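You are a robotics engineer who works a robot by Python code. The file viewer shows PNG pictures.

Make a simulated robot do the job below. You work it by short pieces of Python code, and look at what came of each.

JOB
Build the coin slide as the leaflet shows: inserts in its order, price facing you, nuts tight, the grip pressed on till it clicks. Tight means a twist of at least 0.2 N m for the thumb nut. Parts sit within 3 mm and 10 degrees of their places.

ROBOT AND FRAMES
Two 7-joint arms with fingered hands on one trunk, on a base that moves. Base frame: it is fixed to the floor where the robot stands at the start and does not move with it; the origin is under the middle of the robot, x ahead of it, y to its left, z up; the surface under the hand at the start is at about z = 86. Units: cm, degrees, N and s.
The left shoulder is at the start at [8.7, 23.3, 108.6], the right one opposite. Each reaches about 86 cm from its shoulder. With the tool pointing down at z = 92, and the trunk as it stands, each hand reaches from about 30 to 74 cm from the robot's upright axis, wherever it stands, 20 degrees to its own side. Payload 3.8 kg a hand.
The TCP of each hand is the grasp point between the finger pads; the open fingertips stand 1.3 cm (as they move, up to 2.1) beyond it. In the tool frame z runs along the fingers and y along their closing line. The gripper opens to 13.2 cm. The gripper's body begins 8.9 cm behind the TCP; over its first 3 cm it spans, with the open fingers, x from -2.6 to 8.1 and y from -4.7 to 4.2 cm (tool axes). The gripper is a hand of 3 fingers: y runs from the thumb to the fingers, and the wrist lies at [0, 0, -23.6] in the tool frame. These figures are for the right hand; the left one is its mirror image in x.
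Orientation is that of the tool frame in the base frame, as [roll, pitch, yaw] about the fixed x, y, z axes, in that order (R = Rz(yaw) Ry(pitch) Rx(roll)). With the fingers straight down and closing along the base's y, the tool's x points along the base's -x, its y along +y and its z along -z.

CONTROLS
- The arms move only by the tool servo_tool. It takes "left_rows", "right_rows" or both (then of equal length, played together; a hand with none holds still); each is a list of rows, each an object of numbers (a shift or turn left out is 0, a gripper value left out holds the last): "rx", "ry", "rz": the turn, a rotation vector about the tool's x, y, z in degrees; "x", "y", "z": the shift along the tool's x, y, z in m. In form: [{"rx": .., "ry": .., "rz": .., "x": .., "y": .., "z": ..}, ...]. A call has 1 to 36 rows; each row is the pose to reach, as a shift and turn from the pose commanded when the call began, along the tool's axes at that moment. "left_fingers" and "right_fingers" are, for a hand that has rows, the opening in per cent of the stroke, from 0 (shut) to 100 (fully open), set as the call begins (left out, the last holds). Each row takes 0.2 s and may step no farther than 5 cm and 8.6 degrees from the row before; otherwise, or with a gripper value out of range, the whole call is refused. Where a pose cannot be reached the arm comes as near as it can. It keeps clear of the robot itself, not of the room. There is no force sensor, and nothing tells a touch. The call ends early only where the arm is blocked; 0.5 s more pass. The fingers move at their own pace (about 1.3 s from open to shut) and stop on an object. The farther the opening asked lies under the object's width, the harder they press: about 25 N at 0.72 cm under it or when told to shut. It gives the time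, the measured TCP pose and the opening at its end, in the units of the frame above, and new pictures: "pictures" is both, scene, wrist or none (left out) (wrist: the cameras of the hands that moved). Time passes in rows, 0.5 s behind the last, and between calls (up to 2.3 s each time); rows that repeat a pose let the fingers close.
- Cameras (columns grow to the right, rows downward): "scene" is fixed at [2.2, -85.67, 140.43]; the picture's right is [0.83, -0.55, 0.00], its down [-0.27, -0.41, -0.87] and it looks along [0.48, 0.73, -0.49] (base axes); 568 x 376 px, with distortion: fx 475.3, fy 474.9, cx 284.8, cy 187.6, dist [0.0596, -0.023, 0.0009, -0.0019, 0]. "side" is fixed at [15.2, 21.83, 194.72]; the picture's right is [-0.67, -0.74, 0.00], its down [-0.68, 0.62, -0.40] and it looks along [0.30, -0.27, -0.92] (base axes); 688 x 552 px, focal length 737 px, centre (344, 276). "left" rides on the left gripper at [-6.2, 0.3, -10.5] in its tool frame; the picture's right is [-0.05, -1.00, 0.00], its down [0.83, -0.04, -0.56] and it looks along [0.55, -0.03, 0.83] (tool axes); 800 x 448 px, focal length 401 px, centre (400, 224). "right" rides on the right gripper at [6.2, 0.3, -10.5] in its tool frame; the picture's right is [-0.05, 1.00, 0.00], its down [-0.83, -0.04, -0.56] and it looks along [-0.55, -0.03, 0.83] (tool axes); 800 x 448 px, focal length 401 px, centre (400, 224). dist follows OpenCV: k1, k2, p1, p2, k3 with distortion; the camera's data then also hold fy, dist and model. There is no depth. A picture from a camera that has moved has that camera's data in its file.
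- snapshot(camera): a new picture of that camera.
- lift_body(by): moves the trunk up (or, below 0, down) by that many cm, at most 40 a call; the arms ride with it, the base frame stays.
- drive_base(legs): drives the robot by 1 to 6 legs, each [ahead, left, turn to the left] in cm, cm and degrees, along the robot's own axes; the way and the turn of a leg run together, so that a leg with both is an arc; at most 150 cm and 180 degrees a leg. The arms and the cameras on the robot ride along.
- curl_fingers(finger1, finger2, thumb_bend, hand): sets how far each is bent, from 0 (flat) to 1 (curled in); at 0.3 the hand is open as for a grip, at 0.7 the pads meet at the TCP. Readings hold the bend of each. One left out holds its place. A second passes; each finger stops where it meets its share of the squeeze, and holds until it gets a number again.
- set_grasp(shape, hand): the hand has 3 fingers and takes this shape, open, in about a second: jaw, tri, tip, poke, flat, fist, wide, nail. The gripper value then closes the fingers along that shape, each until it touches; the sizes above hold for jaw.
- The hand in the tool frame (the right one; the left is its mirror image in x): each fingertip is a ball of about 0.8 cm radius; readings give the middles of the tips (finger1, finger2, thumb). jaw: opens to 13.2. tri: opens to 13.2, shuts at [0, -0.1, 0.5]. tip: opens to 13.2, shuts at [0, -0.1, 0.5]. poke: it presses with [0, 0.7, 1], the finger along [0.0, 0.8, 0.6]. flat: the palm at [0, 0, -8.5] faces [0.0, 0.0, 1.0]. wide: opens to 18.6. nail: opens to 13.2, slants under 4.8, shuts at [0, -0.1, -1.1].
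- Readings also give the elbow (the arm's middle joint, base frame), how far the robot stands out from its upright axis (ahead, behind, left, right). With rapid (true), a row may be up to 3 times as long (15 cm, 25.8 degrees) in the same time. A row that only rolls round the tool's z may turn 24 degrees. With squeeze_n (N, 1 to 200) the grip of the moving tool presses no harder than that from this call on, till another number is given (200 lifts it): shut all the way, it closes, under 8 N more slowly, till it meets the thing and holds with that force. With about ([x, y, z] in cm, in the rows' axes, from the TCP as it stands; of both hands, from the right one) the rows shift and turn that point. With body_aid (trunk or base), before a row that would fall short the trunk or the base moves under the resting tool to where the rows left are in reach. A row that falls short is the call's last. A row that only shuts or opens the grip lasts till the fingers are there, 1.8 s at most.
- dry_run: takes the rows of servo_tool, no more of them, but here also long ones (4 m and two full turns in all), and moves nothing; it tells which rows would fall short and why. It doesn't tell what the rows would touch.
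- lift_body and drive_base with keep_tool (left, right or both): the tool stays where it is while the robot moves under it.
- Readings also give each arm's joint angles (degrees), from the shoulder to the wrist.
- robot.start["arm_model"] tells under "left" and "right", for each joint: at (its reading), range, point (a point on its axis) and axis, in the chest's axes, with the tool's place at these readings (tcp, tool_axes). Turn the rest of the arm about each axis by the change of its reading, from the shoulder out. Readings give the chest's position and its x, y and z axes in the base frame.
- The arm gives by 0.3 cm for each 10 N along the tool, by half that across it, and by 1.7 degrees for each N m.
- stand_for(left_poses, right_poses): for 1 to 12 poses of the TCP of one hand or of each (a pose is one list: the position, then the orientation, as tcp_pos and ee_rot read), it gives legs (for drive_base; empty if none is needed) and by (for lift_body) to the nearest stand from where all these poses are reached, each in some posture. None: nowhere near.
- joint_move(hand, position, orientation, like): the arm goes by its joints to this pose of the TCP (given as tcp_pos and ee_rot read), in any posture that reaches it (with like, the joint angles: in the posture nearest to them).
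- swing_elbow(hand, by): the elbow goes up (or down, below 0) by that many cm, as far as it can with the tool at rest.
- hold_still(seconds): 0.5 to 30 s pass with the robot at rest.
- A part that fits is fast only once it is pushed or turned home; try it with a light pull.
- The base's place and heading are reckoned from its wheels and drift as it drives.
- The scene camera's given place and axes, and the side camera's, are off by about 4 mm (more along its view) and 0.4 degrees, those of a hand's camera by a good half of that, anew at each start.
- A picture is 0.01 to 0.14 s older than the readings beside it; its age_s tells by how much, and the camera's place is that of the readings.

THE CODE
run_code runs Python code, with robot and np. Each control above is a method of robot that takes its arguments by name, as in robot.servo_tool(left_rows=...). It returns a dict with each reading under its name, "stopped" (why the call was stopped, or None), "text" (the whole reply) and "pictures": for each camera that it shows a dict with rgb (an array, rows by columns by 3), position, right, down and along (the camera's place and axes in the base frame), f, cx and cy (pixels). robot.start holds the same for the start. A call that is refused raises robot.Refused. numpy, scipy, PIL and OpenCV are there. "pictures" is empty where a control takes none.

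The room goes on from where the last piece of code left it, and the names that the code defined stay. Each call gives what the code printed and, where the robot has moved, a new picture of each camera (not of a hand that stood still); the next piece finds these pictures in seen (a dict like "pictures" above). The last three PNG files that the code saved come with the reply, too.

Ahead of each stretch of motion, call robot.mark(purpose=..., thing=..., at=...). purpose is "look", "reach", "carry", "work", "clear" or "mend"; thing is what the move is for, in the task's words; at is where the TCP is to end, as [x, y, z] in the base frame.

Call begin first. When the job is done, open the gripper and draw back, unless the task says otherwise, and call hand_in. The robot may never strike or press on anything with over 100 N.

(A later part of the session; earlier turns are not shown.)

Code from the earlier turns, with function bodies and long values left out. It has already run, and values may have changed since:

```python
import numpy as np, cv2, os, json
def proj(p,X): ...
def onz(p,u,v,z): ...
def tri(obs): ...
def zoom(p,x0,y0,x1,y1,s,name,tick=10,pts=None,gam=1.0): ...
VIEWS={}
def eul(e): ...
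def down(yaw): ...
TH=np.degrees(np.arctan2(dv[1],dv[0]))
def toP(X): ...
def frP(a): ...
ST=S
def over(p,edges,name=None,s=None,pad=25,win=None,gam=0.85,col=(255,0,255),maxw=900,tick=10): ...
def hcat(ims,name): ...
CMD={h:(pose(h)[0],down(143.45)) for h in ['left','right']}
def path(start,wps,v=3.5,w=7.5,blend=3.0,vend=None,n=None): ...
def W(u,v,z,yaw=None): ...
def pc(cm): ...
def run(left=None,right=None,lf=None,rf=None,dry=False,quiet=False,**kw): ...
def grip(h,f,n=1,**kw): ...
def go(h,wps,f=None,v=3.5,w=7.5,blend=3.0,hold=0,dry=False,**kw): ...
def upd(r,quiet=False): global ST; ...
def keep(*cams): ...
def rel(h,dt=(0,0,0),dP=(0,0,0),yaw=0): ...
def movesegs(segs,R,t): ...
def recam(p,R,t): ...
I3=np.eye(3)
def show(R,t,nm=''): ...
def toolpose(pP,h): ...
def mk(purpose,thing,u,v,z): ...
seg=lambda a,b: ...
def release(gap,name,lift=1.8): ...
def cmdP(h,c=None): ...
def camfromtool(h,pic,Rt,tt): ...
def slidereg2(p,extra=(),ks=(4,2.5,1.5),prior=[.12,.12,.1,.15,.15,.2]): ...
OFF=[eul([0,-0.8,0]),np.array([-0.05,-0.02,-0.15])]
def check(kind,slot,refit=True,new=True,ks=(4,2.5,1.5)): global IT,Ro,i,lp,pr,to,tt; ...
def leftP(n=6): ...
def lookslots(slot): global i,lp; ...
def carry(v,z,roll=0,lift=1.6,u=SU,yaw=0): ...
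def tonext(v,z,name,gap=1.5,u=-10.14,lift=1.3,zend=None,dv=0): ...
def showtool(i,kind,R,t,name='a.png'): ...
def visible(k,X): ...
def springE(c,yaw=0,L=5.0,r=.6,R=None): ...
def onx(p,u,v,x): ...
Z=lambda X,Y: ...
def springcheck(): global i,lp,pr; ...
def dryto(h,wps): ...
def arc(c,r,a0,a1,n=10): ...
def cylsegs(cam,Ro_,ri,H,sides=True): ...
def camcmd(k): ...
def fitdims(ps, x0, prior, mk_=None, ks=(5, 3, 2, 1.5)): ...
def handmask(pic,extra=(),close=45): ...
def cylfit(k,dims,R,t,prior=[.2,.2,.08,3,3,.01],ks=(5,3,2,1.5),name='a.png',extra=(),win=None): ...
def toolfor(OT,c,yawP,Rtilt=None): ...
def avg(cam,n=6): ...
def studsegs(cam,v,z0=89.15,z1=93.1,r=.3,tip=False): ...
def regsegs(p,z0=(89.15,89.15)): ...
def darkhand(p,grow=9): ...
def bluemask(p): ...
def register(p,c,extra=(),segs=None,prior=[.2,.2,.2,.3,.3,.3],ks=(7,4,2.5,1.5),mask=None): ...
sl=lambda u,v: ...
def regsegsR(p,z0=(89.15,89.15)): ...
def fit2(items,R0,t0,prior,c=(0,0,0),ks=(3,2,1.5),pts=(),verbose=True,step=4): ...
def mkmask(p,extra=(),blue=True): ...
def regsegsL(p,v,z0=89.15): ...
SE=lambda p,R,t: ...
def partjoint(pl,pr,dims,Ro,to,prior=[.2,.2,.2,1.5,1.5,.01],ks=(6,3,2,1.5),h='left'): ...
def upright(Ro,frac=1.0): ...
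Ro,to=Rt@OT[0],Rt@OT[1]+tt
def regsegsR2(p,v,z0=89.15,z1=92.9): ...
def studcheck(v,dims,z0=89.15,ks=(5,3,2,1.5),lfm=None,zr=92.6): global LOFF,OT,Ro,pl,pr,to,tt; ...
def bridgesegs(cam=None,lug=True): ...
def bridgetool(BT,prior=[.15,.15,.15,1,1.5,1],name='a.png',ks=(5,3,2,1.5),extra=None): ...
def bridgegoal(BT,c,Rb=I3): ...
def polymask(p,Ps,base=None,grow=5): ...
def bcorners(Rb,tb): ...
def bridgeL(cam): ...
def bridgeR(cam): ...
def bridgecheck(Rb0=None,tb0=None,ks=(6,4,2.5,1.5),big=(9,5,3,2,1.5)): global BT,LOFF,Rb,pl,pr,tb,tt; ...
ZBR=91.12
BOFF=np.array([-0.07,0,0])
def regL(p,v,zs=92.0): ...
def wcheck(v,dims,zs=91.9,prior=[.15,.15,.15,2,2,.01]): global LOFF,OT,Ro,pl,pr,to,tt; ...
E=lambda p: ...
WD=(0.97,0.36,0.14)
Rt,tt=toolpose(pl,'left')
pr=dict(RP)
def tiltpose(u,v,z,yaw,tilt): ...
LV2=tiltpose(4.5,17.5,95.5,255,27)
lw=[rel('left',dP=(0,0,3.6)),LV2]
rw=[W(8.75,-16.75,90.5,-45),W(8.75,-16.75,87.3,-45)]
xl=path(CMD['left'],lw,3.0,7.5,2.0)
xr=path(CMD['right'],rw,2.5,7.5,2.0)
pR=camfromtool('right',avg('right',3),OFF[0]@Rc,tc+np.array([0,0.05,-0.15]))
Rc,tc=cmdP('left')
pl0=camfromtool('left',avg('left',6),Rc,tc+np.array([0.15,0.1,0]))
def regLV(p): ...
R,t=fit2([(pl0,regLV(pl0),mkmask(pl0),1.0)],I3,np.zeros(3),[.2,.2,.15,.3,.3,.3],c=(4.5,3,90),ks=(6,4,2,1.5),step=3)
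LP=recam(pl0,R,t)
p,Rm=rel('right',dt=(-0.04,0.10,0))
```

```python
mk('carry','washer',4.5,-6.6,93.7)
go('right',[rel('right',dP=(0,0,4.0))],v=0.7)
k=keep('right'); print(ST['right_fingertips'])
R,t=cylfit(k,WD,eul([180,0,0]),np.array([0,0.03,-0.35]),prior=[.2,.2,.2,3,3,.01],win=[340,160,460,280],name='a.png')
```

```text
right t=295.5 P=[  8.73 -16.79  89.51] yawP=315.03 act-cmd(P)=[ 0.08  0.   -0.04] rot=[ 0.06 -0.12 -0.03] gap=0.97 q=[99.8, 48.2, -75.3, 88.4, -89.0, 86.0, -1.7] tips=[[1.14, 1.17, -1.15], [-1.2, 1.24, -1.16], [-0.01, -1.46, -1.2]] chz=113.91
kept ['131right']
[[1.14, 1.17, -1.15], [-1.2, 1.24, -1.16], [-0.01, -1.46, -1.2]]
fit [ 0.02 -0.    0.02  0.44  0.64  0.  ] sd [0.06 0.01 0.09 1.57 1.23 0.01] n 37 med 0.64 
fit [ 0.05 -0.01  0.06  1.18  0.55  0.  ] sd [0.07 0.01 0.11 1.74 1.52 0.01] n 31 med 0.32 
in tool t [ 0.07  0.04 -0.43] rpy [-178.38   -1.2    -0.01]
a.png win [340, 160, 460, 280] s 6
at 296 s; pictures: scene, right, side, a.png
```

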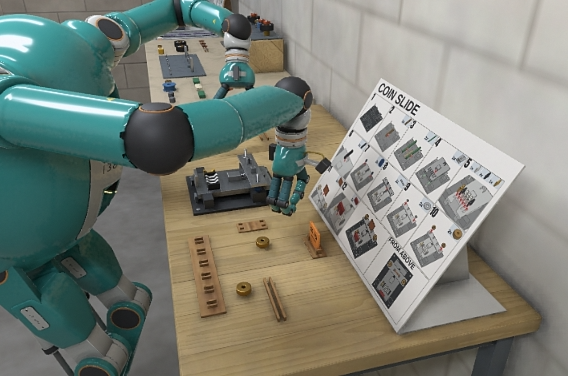

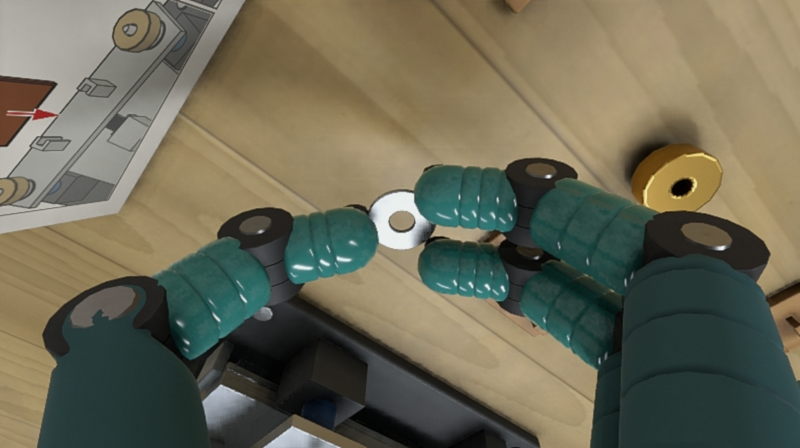

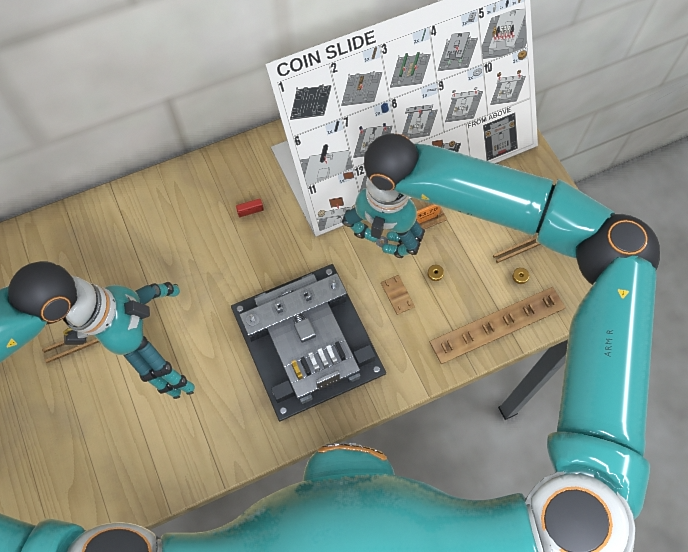

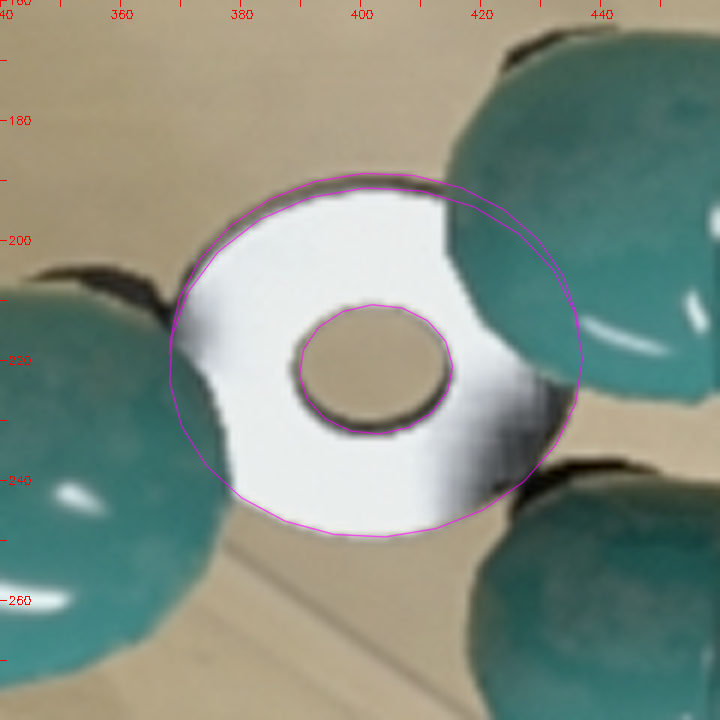

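```python
OT=(eul([180,0,0]),np.array([0.05,0.04,-0.40]))
tgt=toolfor(OT,(4.5-0.03,-6.6-0.08,93.75+0.13),-45); print(toP(tgt[0]))
go('right',[W(7.8,-14.5,94.6,-45),(tgt[0]+np.array([0,0,1.3]),tgt[1]),tgt],v=2.5,blend=2.5,hold=1)
k=keep('right','left')
ROFF=(OFF[0],np.array([0.0,0.08,-0.13]))
def regR(p,v,zs=92.0):
    s=np.sign(v); z=ZBR; a,b=2.74+BOFF[0],6.26+BOFF[0]
    S=[seg((a,s*7.95,z),(b,s*7.95,z))]*2+[seg((a,s*7.95,z),(a,-s*7.95,z)),seg((b,s*7.95,z),(b,-s*7.95,z))]
    S+=[seg((6,s*7.97,89.05),(3,s*7.97,89.05))]+[seg((6.5,s*8.6,86.82),(9.3,s*8.6,86.82)),seg((-5,s*8.6,86.82),(2.5,s*8.6,86.82)),seg((9.8,8.3,86.82),(9.8,-8,86.82))]
    return S+studsegs(p['position'],v,91.3,zs)*3+studsegs(p['position'],-v,91.4,93.0)
Rc,tc=cmdP('right'); pr0=camfromtool('right',avg('right',4),ROFF[0]@Rc,tc+ROFF[1])
over(pr0,regR(pr0,-6.6),'a.png',win=[200,60,620,448],s=2.5,gam=.7)
pl=dict(LP); pl['rgb']=avg('left',6)['rgb']
over(pl,studsegs(pl['position'],-6.6,91.4,tip=True),'b.png',win=[420,295,500,360],s=11,gam=.7)
```

```text
[ 4.46 -6.62 93.48]
right t=297.5 P=[ 4.35 -6.71 93.51] yawP=315.02 act-cmd(P)=[-0.11 -0.09  0.03] rot=[ 0.02 -0.07 -0.02] gap=0.87 q=[106.7, 42.0, -74.8, 98.8, -85.3, 88.6, 16.5] tips=[[1.14, 1.17, -1.15], [-1.19, 1.08, -1.15], [0.01, -1.67, -1.1]] chz=113.87
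kept ['132right', '132left']
a.png win [200, 60, 620, 448] s 2.5
b.png win [420, 295, 500, 360] s 11
at 298 s; pictures: scene, right, side, a.png, b.png
```

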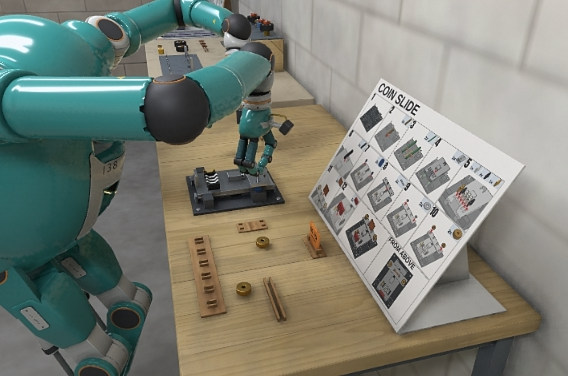

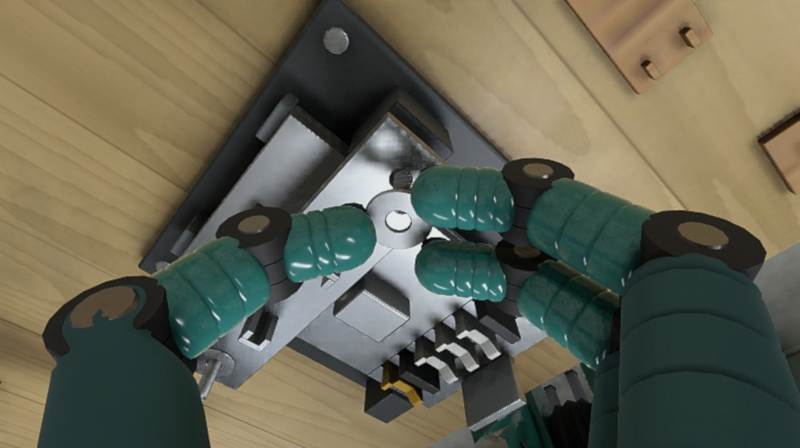

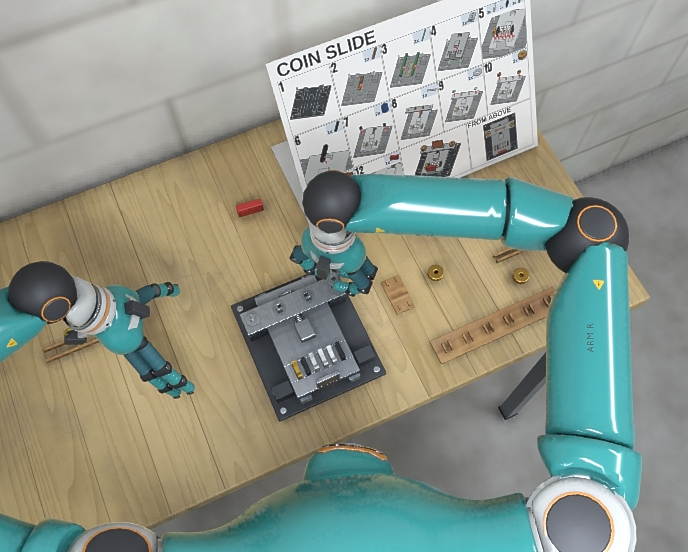

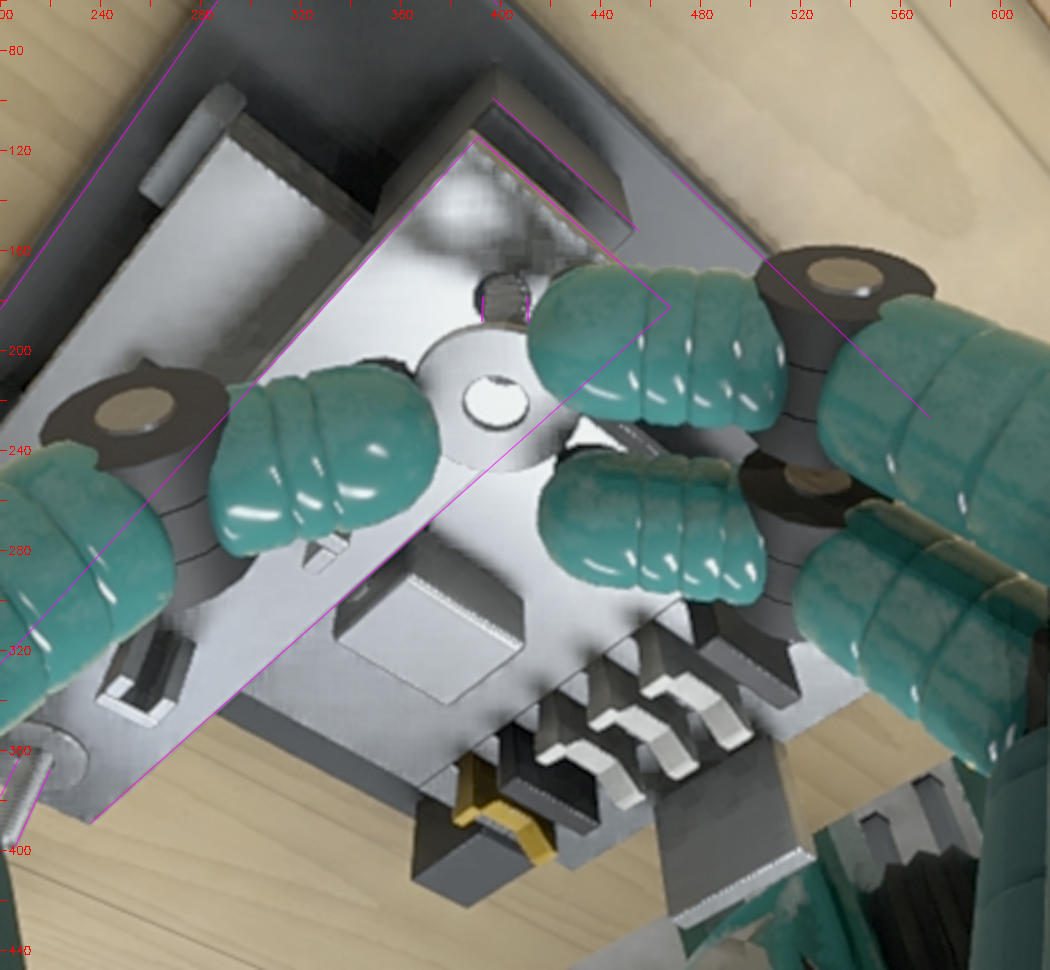

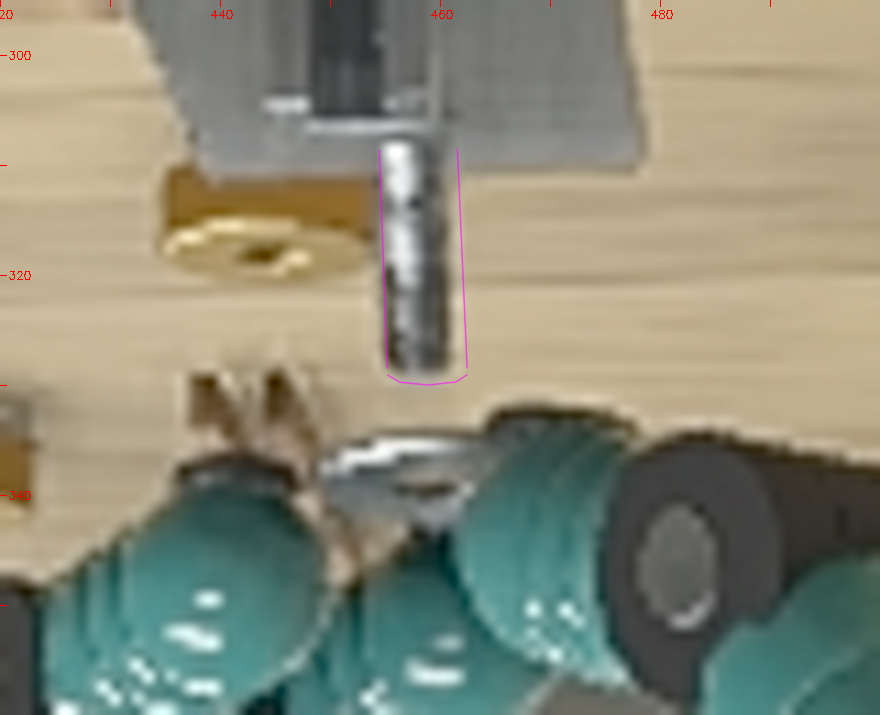

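```python
RFM2=[[(0,448),(0,290),(130,250),(215,200),(300,200),(380,200),(382,275),(250,310),(215,448)],[(408,165),(580,150),(800,200),(800,448),(590,448),(500,310),(410,300)]]
def regLP(n=6,hide=None):
    global LP
    pl0=dict(LP); pl0['rgb']=avg('left',n)['rgb']; m=mkmask(pl0)
    if hide is not None: m=polymask(pl0,hide,m,3)
    R,t=fit2([(pl0,regLV(pl0),m,1.0)],I3,np.zeros(3),[.06,.06,.06,.1,.1,.1],c=(4.5,3,90),ks=(3,2,1.5),step=2); LP=recam(pl0,R,t); return LP
def cylpts(c,r,z0,z1): return [(c[0]+r*np.cos(a),c[1]+r*np.sin(a),z) for a in np.linspace(0,2*np.pi,12) for z in (z0,z1)]
def wcheckR(v,dims,zs=91.9,prior=[.15,.15,.15,2,2,.01],rfm=None,ks=(3,2,1.5),w=24):
    global pl,pr,Ro,to,tt,ROFF,OT
    Rc,tc=cmdP('right'); pr0=camfromtool('right',avg('right',4),ROFF[0]@Rc,tc+ROFF[1])
    c0=ROFF[0]@Rc@OT[1]+tc+ROFF[1]; hide=cylpts(c0,dims[0],c0[2],c0[2]+dims[2])
    R,t=fit2([(pr0,regR(pr0,v,zs),polymask(pr0,hide,mkmask(pr0,rfm or RFM2),3),1.0)],I3,np.zeros(3),[.12,.12,.1,.15,.15,.15],c=(4.5,v,91),ks=(5,3,2,1.5),step=3); pr=recam(pr0,R,t)
    pl=regLP(8,hide)
    Rt,tt=toolpose(pr,'right'); Ro,to=partjoint(pr,pl,dims,Rt@OT[0],Rt@OT[1]+tt,prior=prior,ks=ks); ROFF=(Rt@Rc.T,tt-tc); print('tool-cmd',ROFF[1]); OT=(Rt.T@Ro,Rt.T@(to-tt)); show(*OT,'in tool')
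    E=lambda p:movesegs(cylsegs(Ro.T@(p['position']-to),*dims),Ro,to); c=proj(pl,to)[0].astype(int); c2=proj(pr,to)[0].astype(int)
    hcat([over(pl,studsegs(pl['position'],v,91.2,tip=True)+E(pl),win=[c[0]-w,c[1]-w-6,c[0]+w,c[1]+w],s=int(290/w),gam=.7),over(pr,regR(pr,v)+studsegs(pr['position'],v,91.2,tip=True)+E(pr),win=[c2[0]-60,c2[1]-85,c2[0]+60,c2[1]+45],s=6,gam=.9)],'a.png')
OT=(eul([180,0,0]),np.array([0.05,-0.06,-0.40]))
wcheckR(-6.6,WD)
```

```text
fit2 [ 0.12 -0.12  0.27 -0.19 -0.21 -0.04] sd [0.01 0.01 0.02 0.08 0.13 0.06] n [173] med 0.19
fit2 [ 0.01  0.01  0.    0.03 -0.05 -0.06] sd [0.01 0.02 0.02 0.09 0.05 0.05] n [325] med 0.30
fit2 [-0.    0.03 -0.01 -1.51  1.2  -0.  ] sd [0.01 0.01 0.02 1.   0.71 0.01] n [51, 27] med 0.42
part [ 4.44 -6.4  93.47] axis [1.33 0.04]
tool-cmd [-0.11  0.19 -0.4 ]
in tool t [ 0.05 -0.09 -0.39] rpy [178.49  -1.2    0.02]
at 298 s; pictures: a.png
```

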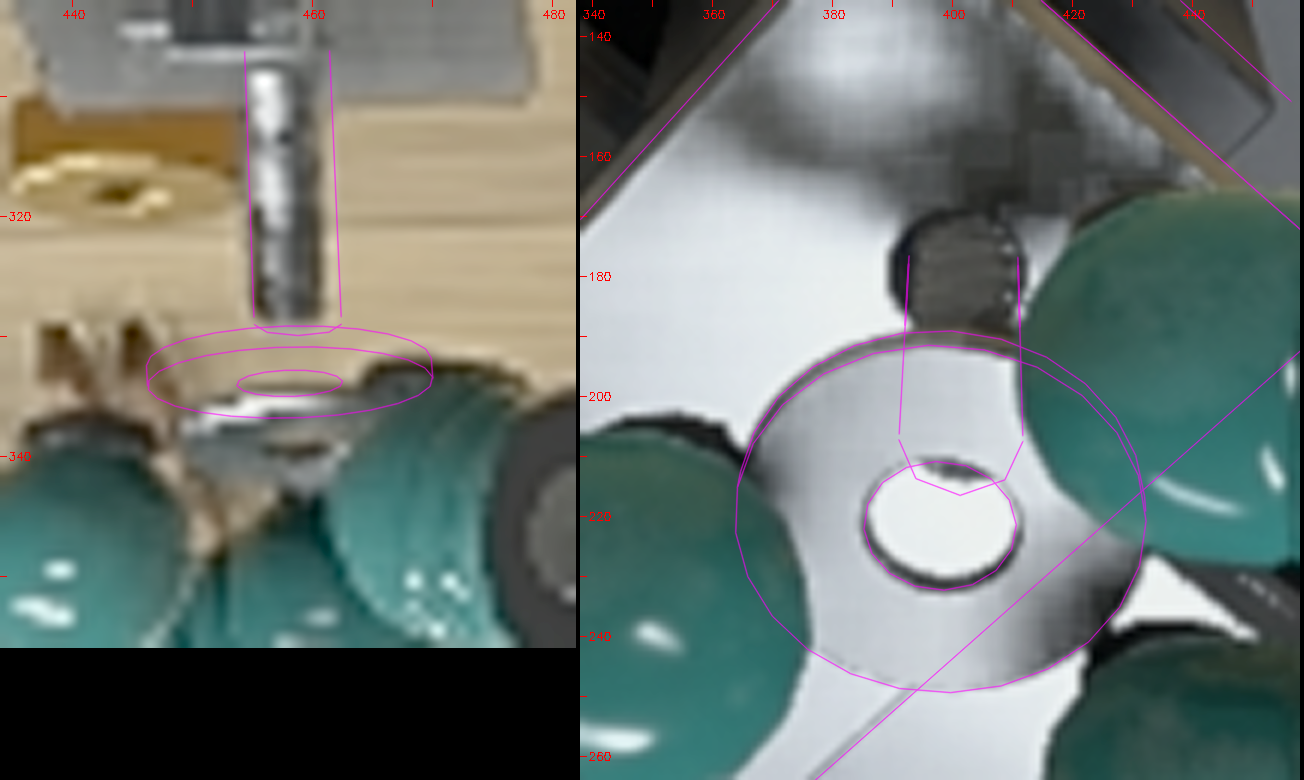

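```python
Rc,tc=cmdP('right'); pr0=camfromtool('right',avg('right',8),OFF[0]@Rc,tc+np.array([0,0.05,-0.1]))
pl=dict(LP); pl['rgb']=avg('left',12)['rgb']
a=zoom(pl,440,315,476,347,20,None,tick=2,gam=.9); b=zoom(pr0,380,165,420,237,12,None,tick=4,gam=1.2)
hcat([a,b],'a.png')
X1,r1=tri([(pl,457.8,328.0),(pr0,401.8,206.8)]); X2,r2=tri([(pl,458.3,339.3),(pr0,398.3,221.3)])
print(X1,r1,X2,r2,X2-X1)
print(proj(pr0,[(4.5,-6.6,91.12),(4.5,-6.6,93.12)]),proj(pl,[(4.5,-6.6,91.12),(4.5,-6.6,93.12)]))
```

```text
[ 4.44 -6.59 93.05] [array([ 0.3, -0.1]), array([0.6, 0.6])] [ 4.5  -6.57 93.97] [array([ 0.9, -0.4]), array([1.9, 2. ])] [0.06 0.02 0.91]
[[401.62 176.98]
 [401.12 207.19]] [[457.89 305.34]
 [458.8  328.68]]
at 298 s; pictures: a.png
```

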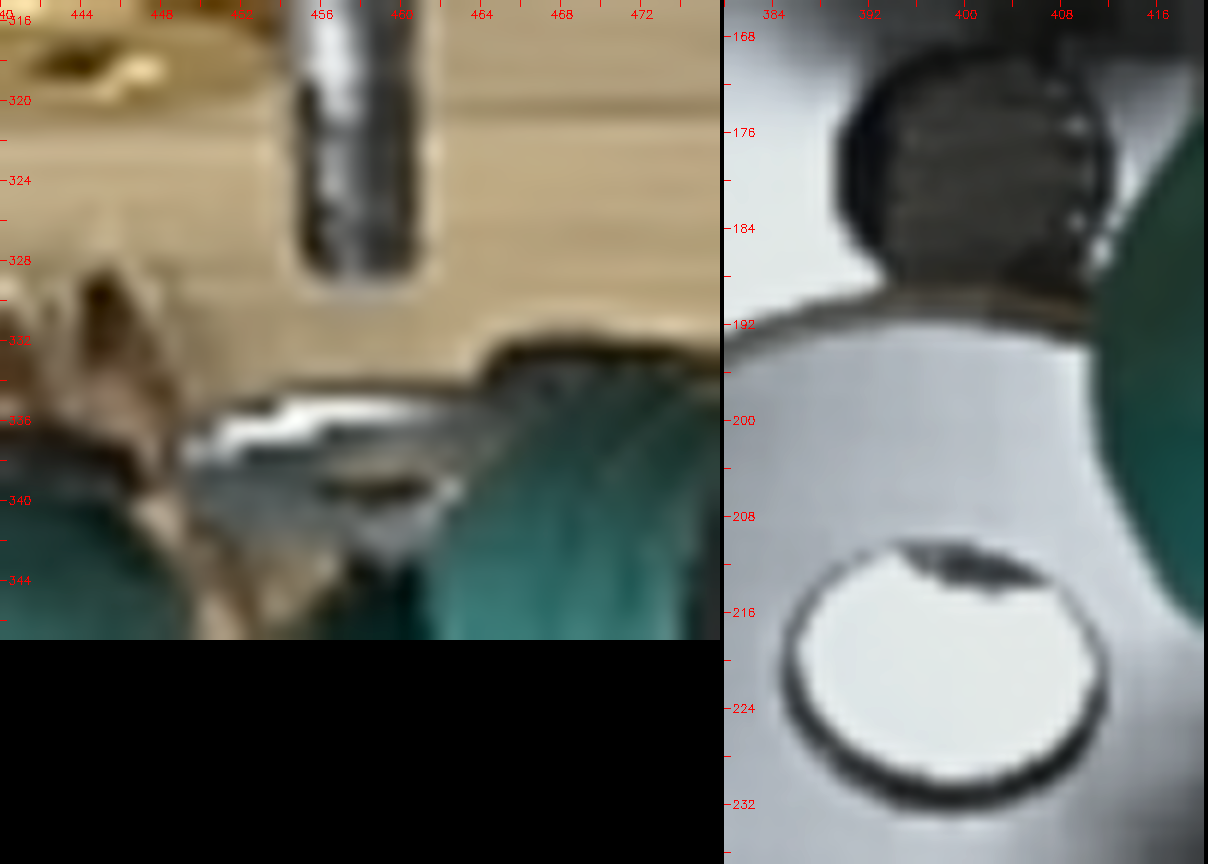

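```python
go('right',[rel('right',dP=(-0.09,-0.04,-0.66))],v=0.6,hold=1)
def look2(wl=(440,312,476,344),wr=(374,170,424,242),sl_=20,sr=12,gr=1.2):
    global pl,pr0
    Rc,tc=cmdP('right'); pr0=camfromtool('right',avg('right',6),OFF[0]@Rc,tc+np.array([0,0.05,-0.1]))
    pl=dict(LP); pl['rgb']=avg('left',10)['rgb']
    hcat([zoom(pl,*wl,sl_,None,tick=2,gam=.9),zoom(pr0,*wr,sr,None,tick=4,gam=gr)],'a.png')
look2()
```

```text
right t=298.7 P=[ 4.31 -6.63 92.65] yawP=314.94 act-cmd(P)=[-0.06  0.02 -0.17] rot=[ 0.13 -0.08  0.06] gap=0.87 q=[106.0, 41.8, -75.2, 99.1, -86.1, 88.0, 16.7] tips=[[1.14, 1.17, -1.15], [-1.19, 1.08, -1.15], [0.01, -1.67, -1.1]] chz=113.87
at 299 s; pictures: scene, right, side, a.png
```

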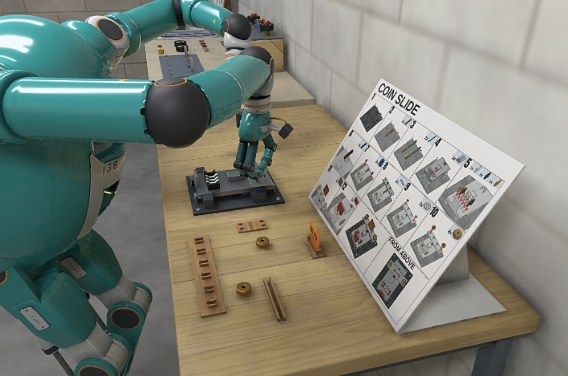

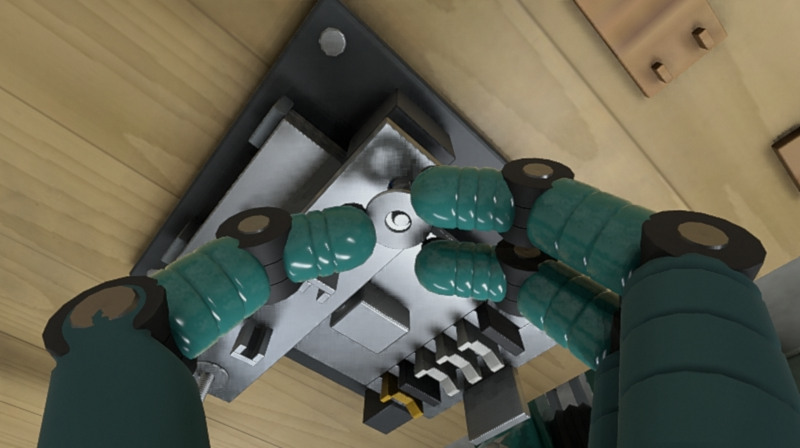

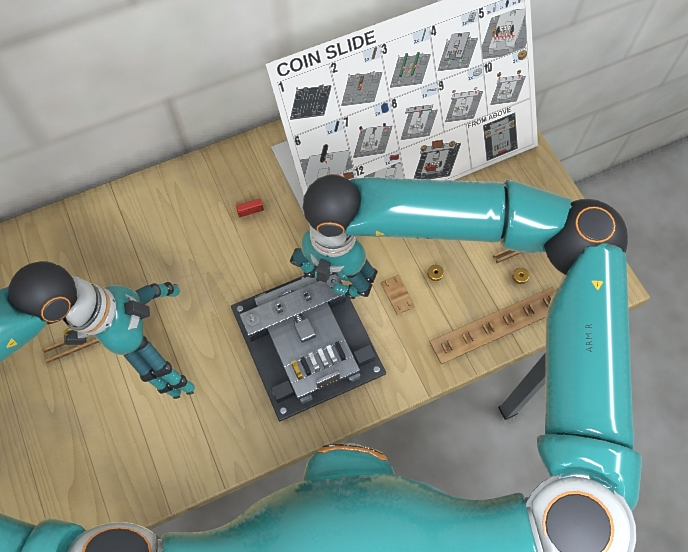

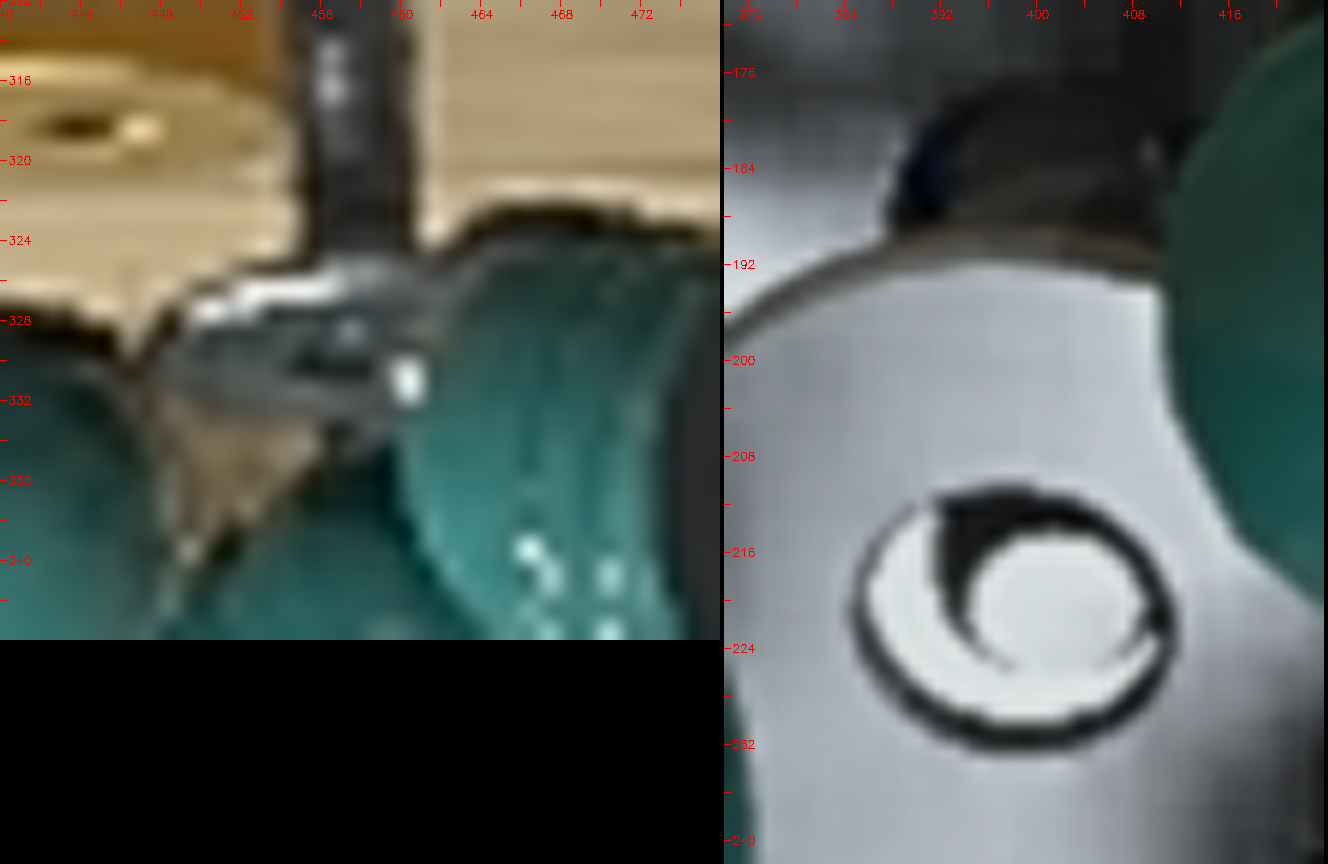

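```python
a=rel('right',dt=(-0.03,0.08,0.03)); b=rel('right',dt=(-0.03,0.08,0.55))
run(right=[a]+path(a,[b],0.2)+[b])
look2(wl=(440,304,476,336)); print(ST['right_fingertips'])
```

```text
right t=300.2 P=[ 4.35 -6.58 92.18] yawP=315.00 act-cmd(P)=[ 0.06  0.11 -0.09] rot=[ 0.09 -0.1  -0.  ] gap=0.9 q=[105.5, 41.8, -75.4, 99.3, -86.6, 87.6, 16.9] tips=[[1.14, 1.17, -1.15], [-1.19, 1.08, -1.15], [-0.01, -1.68, -1.23]] chz=113.87
[[1.14, 1.17, -1.15], [-1.19, 1.08, -1.15], [-0.01, -1.68, -1.23]]
at 300 s; pictures: scene, right, side, a.png
```

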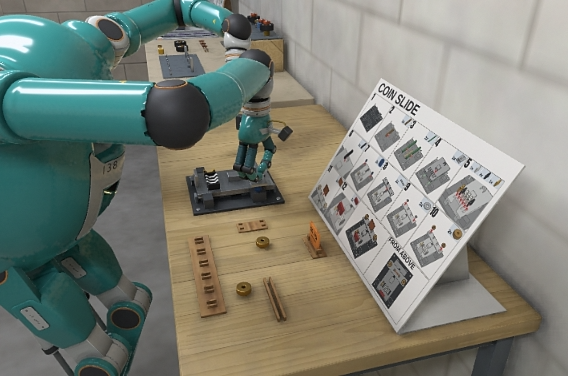

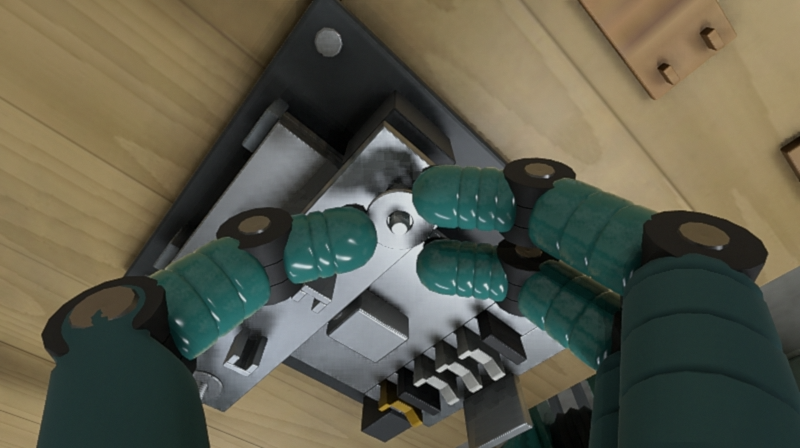

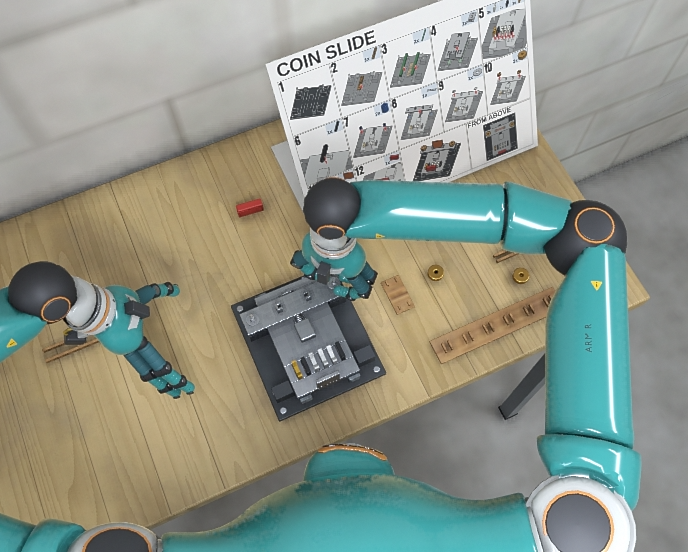

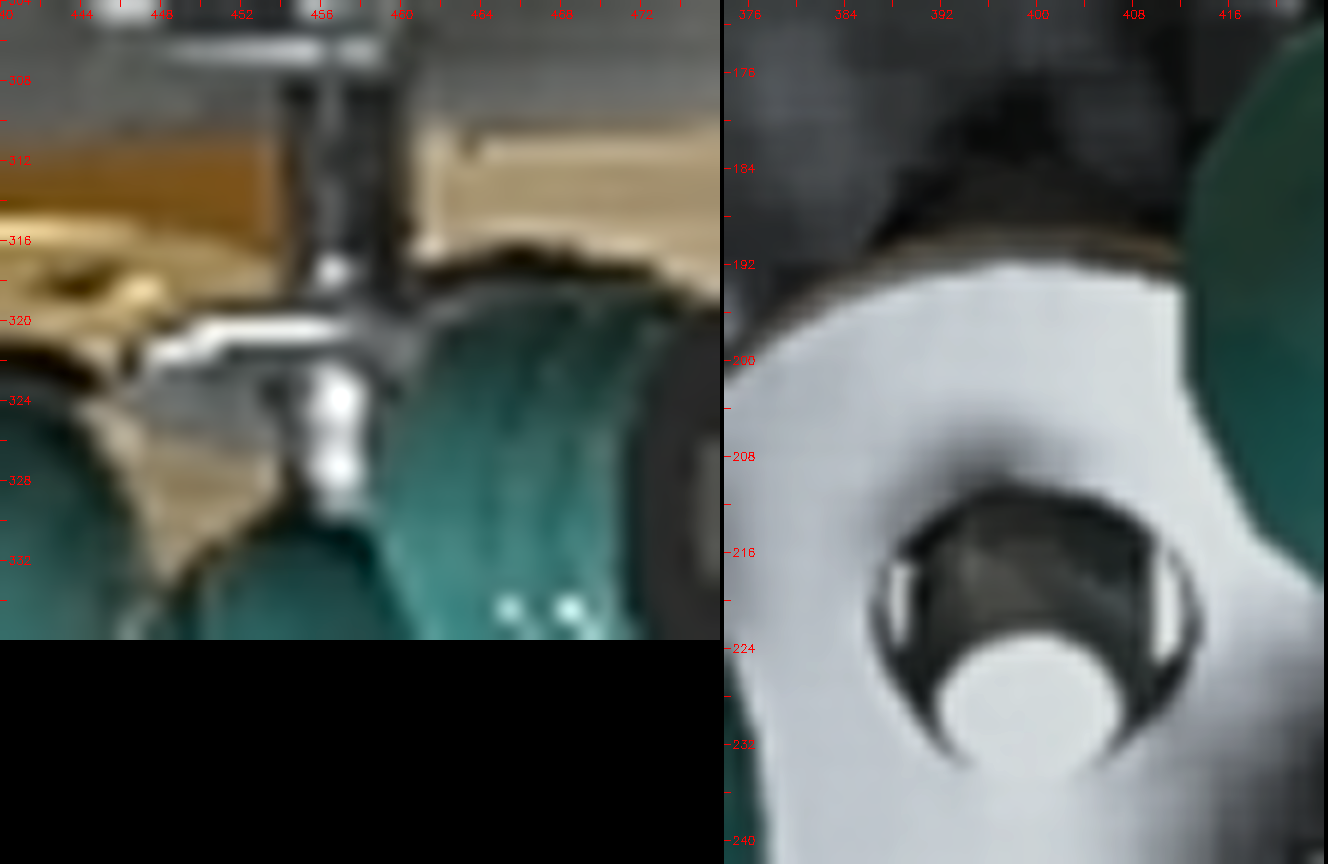

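```python
print(cmdP('right')[1]); RC45=cmdP('right')
go('right',[rel('right',dP=(0,0,-1.2))],v=0.45)
mk('clear','washer',4.3,-6.7,96)
grip('right',pc(2.3),n=4)
k=keep('right')
zoom(VIEWS[k]['pic'],300,130,500,300,5,'a.png',gam=1)
```

```text
[ 4.3  -6.69 92.27]
right t=301.6 P=[ 4.4  -6.67 90.96] yawP=315.16 act-cmd(P)=[ 0.1   0.02 -0.11] rot=[ 0.14  0.03 -0.16] gap=0.9 q=[104.5, 41.4, -76.1, 99.1, -87.8, 86.7, 16.7] tips=[[1.14, 1.17, -1.15], [-1.19, 1.08, -1.15], [-0.01, -1.68, -1.23]] chz=113.87
right t=303.4 P=[ 4.38 -6.68 90.97] yawP=315.16 act-cmd(P)=[ 0.08  0.01 -0.1 ] rot=[ 0.15  0.04 -0.16] gap=2.2 q=[104.5, 41.4, -76.1, 99.1, -87.8, 86.7, 16.8] tips=[[1.2, 1.9, -1.09], [-1.18, 1.87, -1.09], [-0.05, -2.06, -1.25]] chz=113.87
kept ['133right']
at 303 s; pictures: scene, right, side, a.png
```

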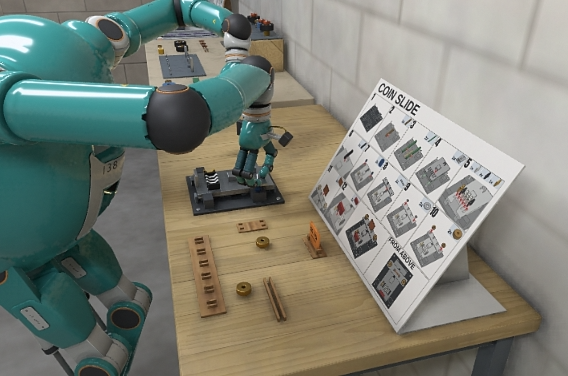

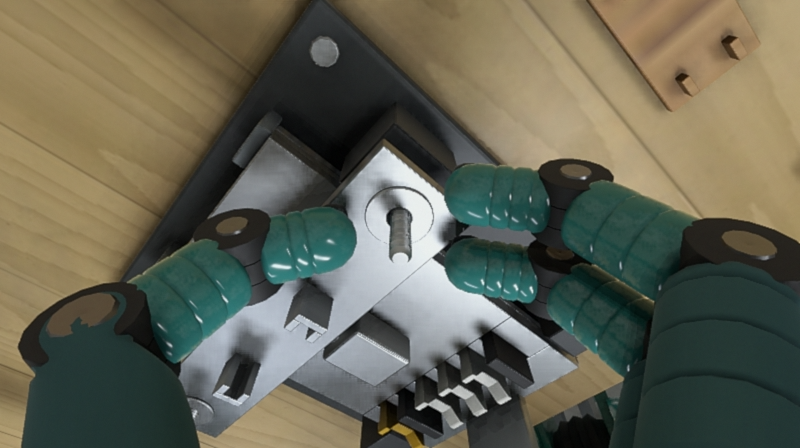

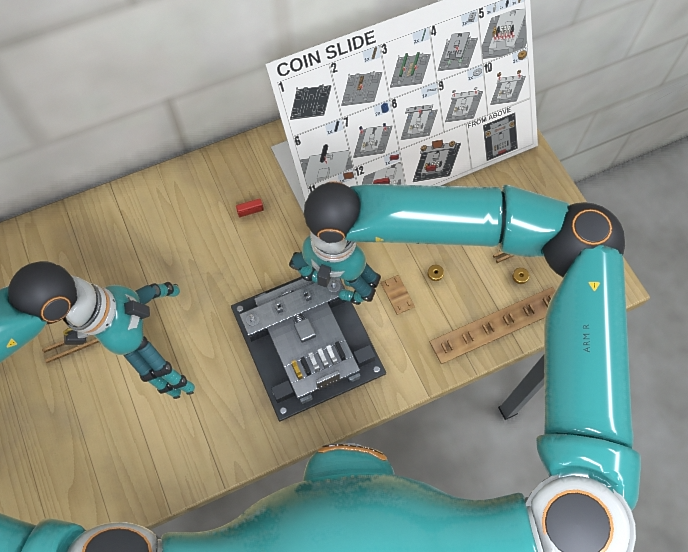

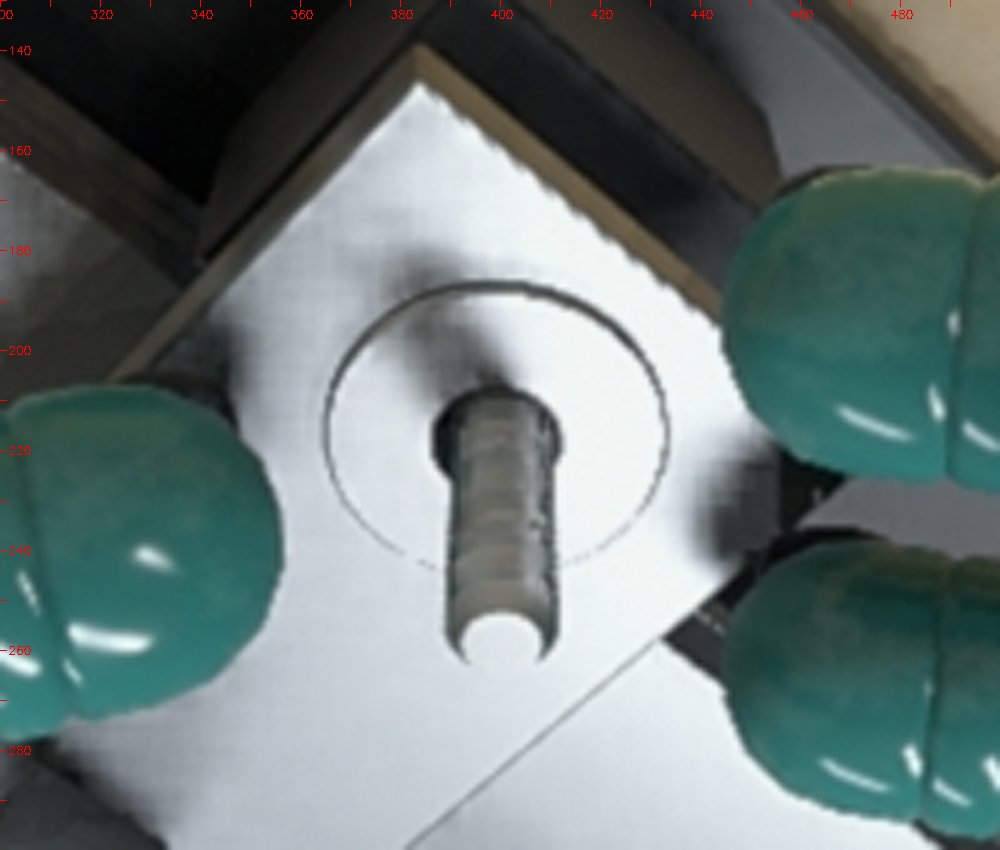

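```python
a=zoom(VIEWS['127left']['pic'],370,180,420,250,12,None,tick=5,gam=.8)
b=zoom(VIEWS['131right']['pic'],620,130,735,225,8,None,tick=10,gam=.7)
hcat([a,b],'a.png')
pl=dict(LP); pl['rgb']=avg('left',12)['rgb']
zoom(pl,398,322,434,350,24,'b.png',tick=2)
for row_ in ([{'rz':24.0}],[{'rz':20.0,'z':0.0001}]):
    for kw in ({},{'about':[0,0.3,0]}):
        try:
            r=robot.dry_run(right_rows=row_,**kw); print(row_,kw,r['text'][:200])
        except Exception as e: print(row_,kw,'ERR',str(e)[:300])
print(ST["right joints allow a turn about the tool's z of"])
```

```text
[{'rz': 24.0}] {} every row is in reach
right fingertips at the last pose, as now bent (base frame): [[45.7, -7.9, 92.2], [45.6, -5.5, 92.2], [49.7, -6.6, 92.3]]
[{'rz': 24.0}] {'about': [0, 0.3, 0]} every row is in reach
right fingertips at the last pose, as now bent (base frame): [[45.8, -8.1, 92.2], [45.6, -5.7, 92.2], [49.7, -6.7, 92.3]]
[{'rz': 20.0, 'z': 0.0001}] {} every row is in reach
right fingertips at the last pose, as now bent (base frame): [[45.8, -8.1, 92.2], [45.5, -5.7, 92.2], [49.6, -6.4, 92.3]]
[{'rz': 20.0, 'z': 0.0001}] {'about': [0, 0.3, 0]} every row is in reach
right fingertips at the last pose, as now bent (base frame): [[45.8, -8.2, 92.2], [45.6, -5.8, 92.2], [49.7, -6.5, 92.3]]
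[150.0, -180.0]
at 303 s; pictures: scene, side, a.png, b.png
```

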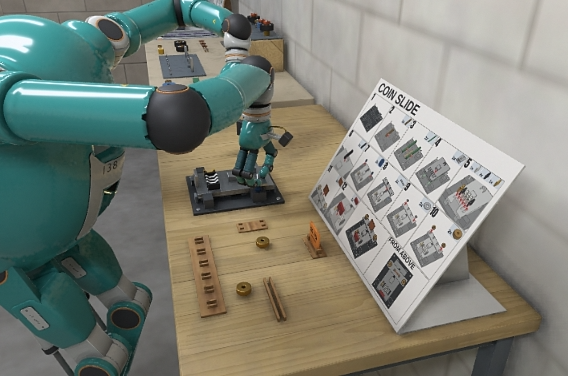

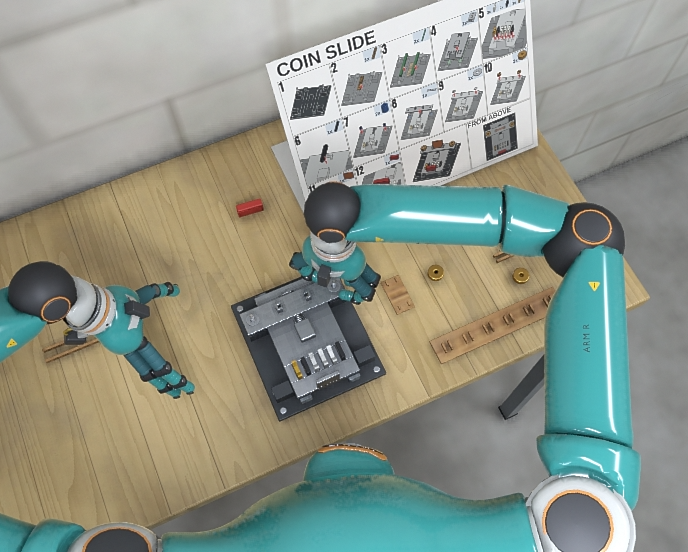

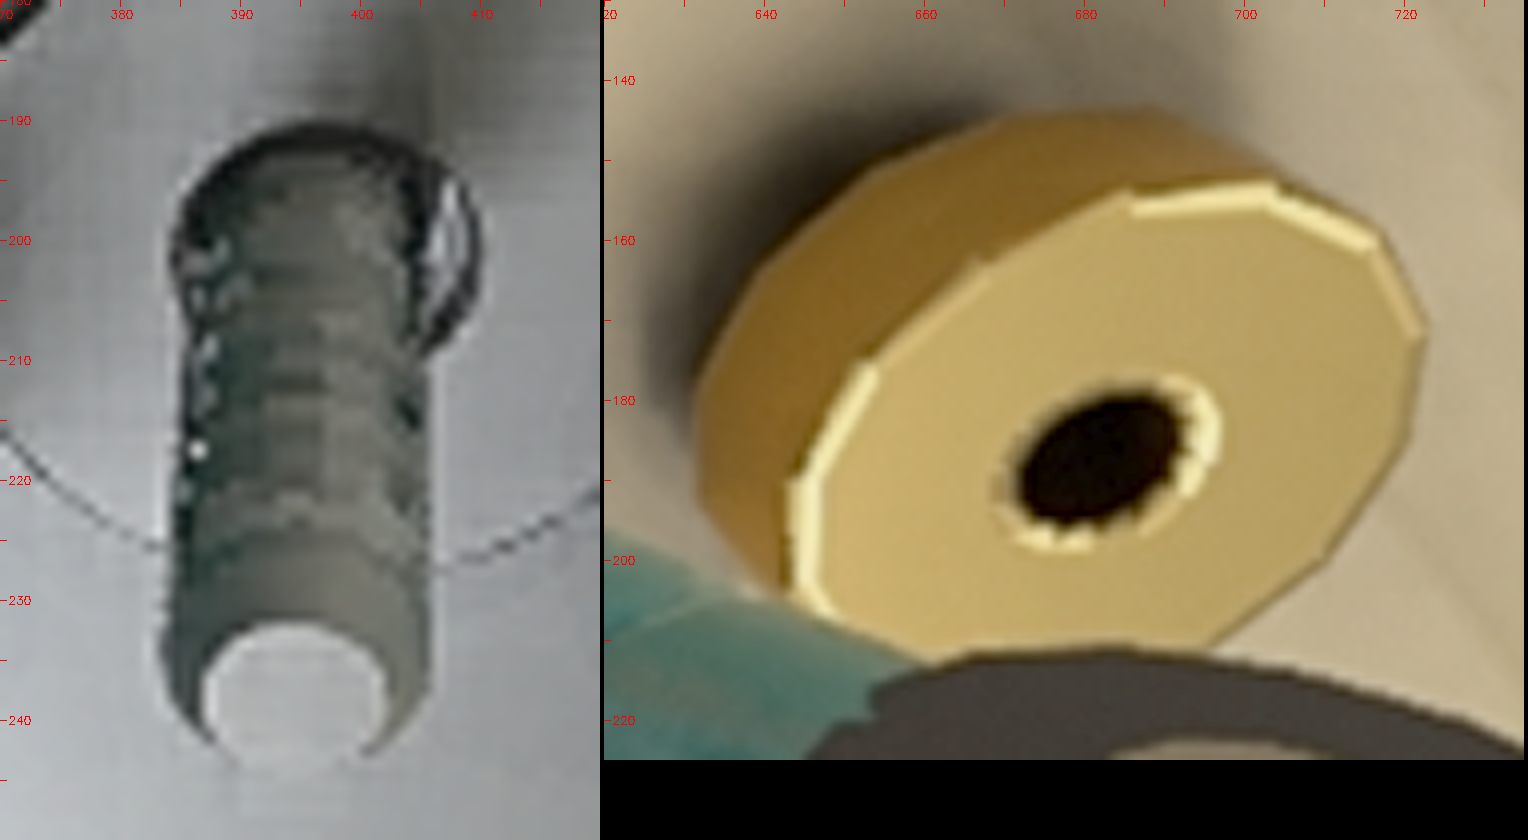

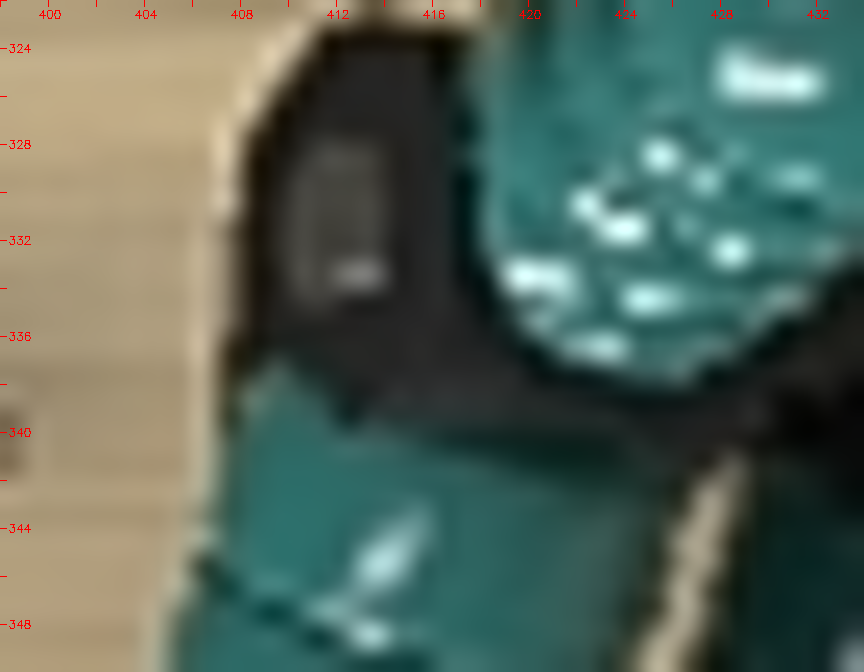

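```python
mk('reach','thumb nut',1.55,-22.98,87.65)
wps=[(rel('right',dP=(0,0,4.2))[0],CMD['right'][1]),W(2.2,-18,94.5,5),W(1.55,-22.98,91.0,20)]
dryto('right',wps)
go('right',wps,v=3.5,w=8.2,blend=2.0)
r=upd(robot.set_grasp(shape='jaw',hand='right'))
k=keep('right'); print(ST['right_fingertips'],ST['time'])
```

```text
every row is in reach
right t=306.3 P=[  1.56 -22.92  91.04] yawP=20.08 act-cmd(P)=[0.01 0.06 0.04] rot=[ 0.05  0.12 -0.08] gap=2.2 q=[94.8, 64.6, -70.9, 105.7, -88.1, 87.0, -66.1] tips=[[1.2, 1.9, -1.09], [-1.18, 1.87, -1.09], [-0.05, -2.06, -1.25]] chz=113.87
kept ['134right']
[[1.2, 7.29, 0.47], [-1.17, 7.29, 0.48], [-0.05, -7.27, 0.47]] 307.2
at 307 s; pictures: scene, right, side
```

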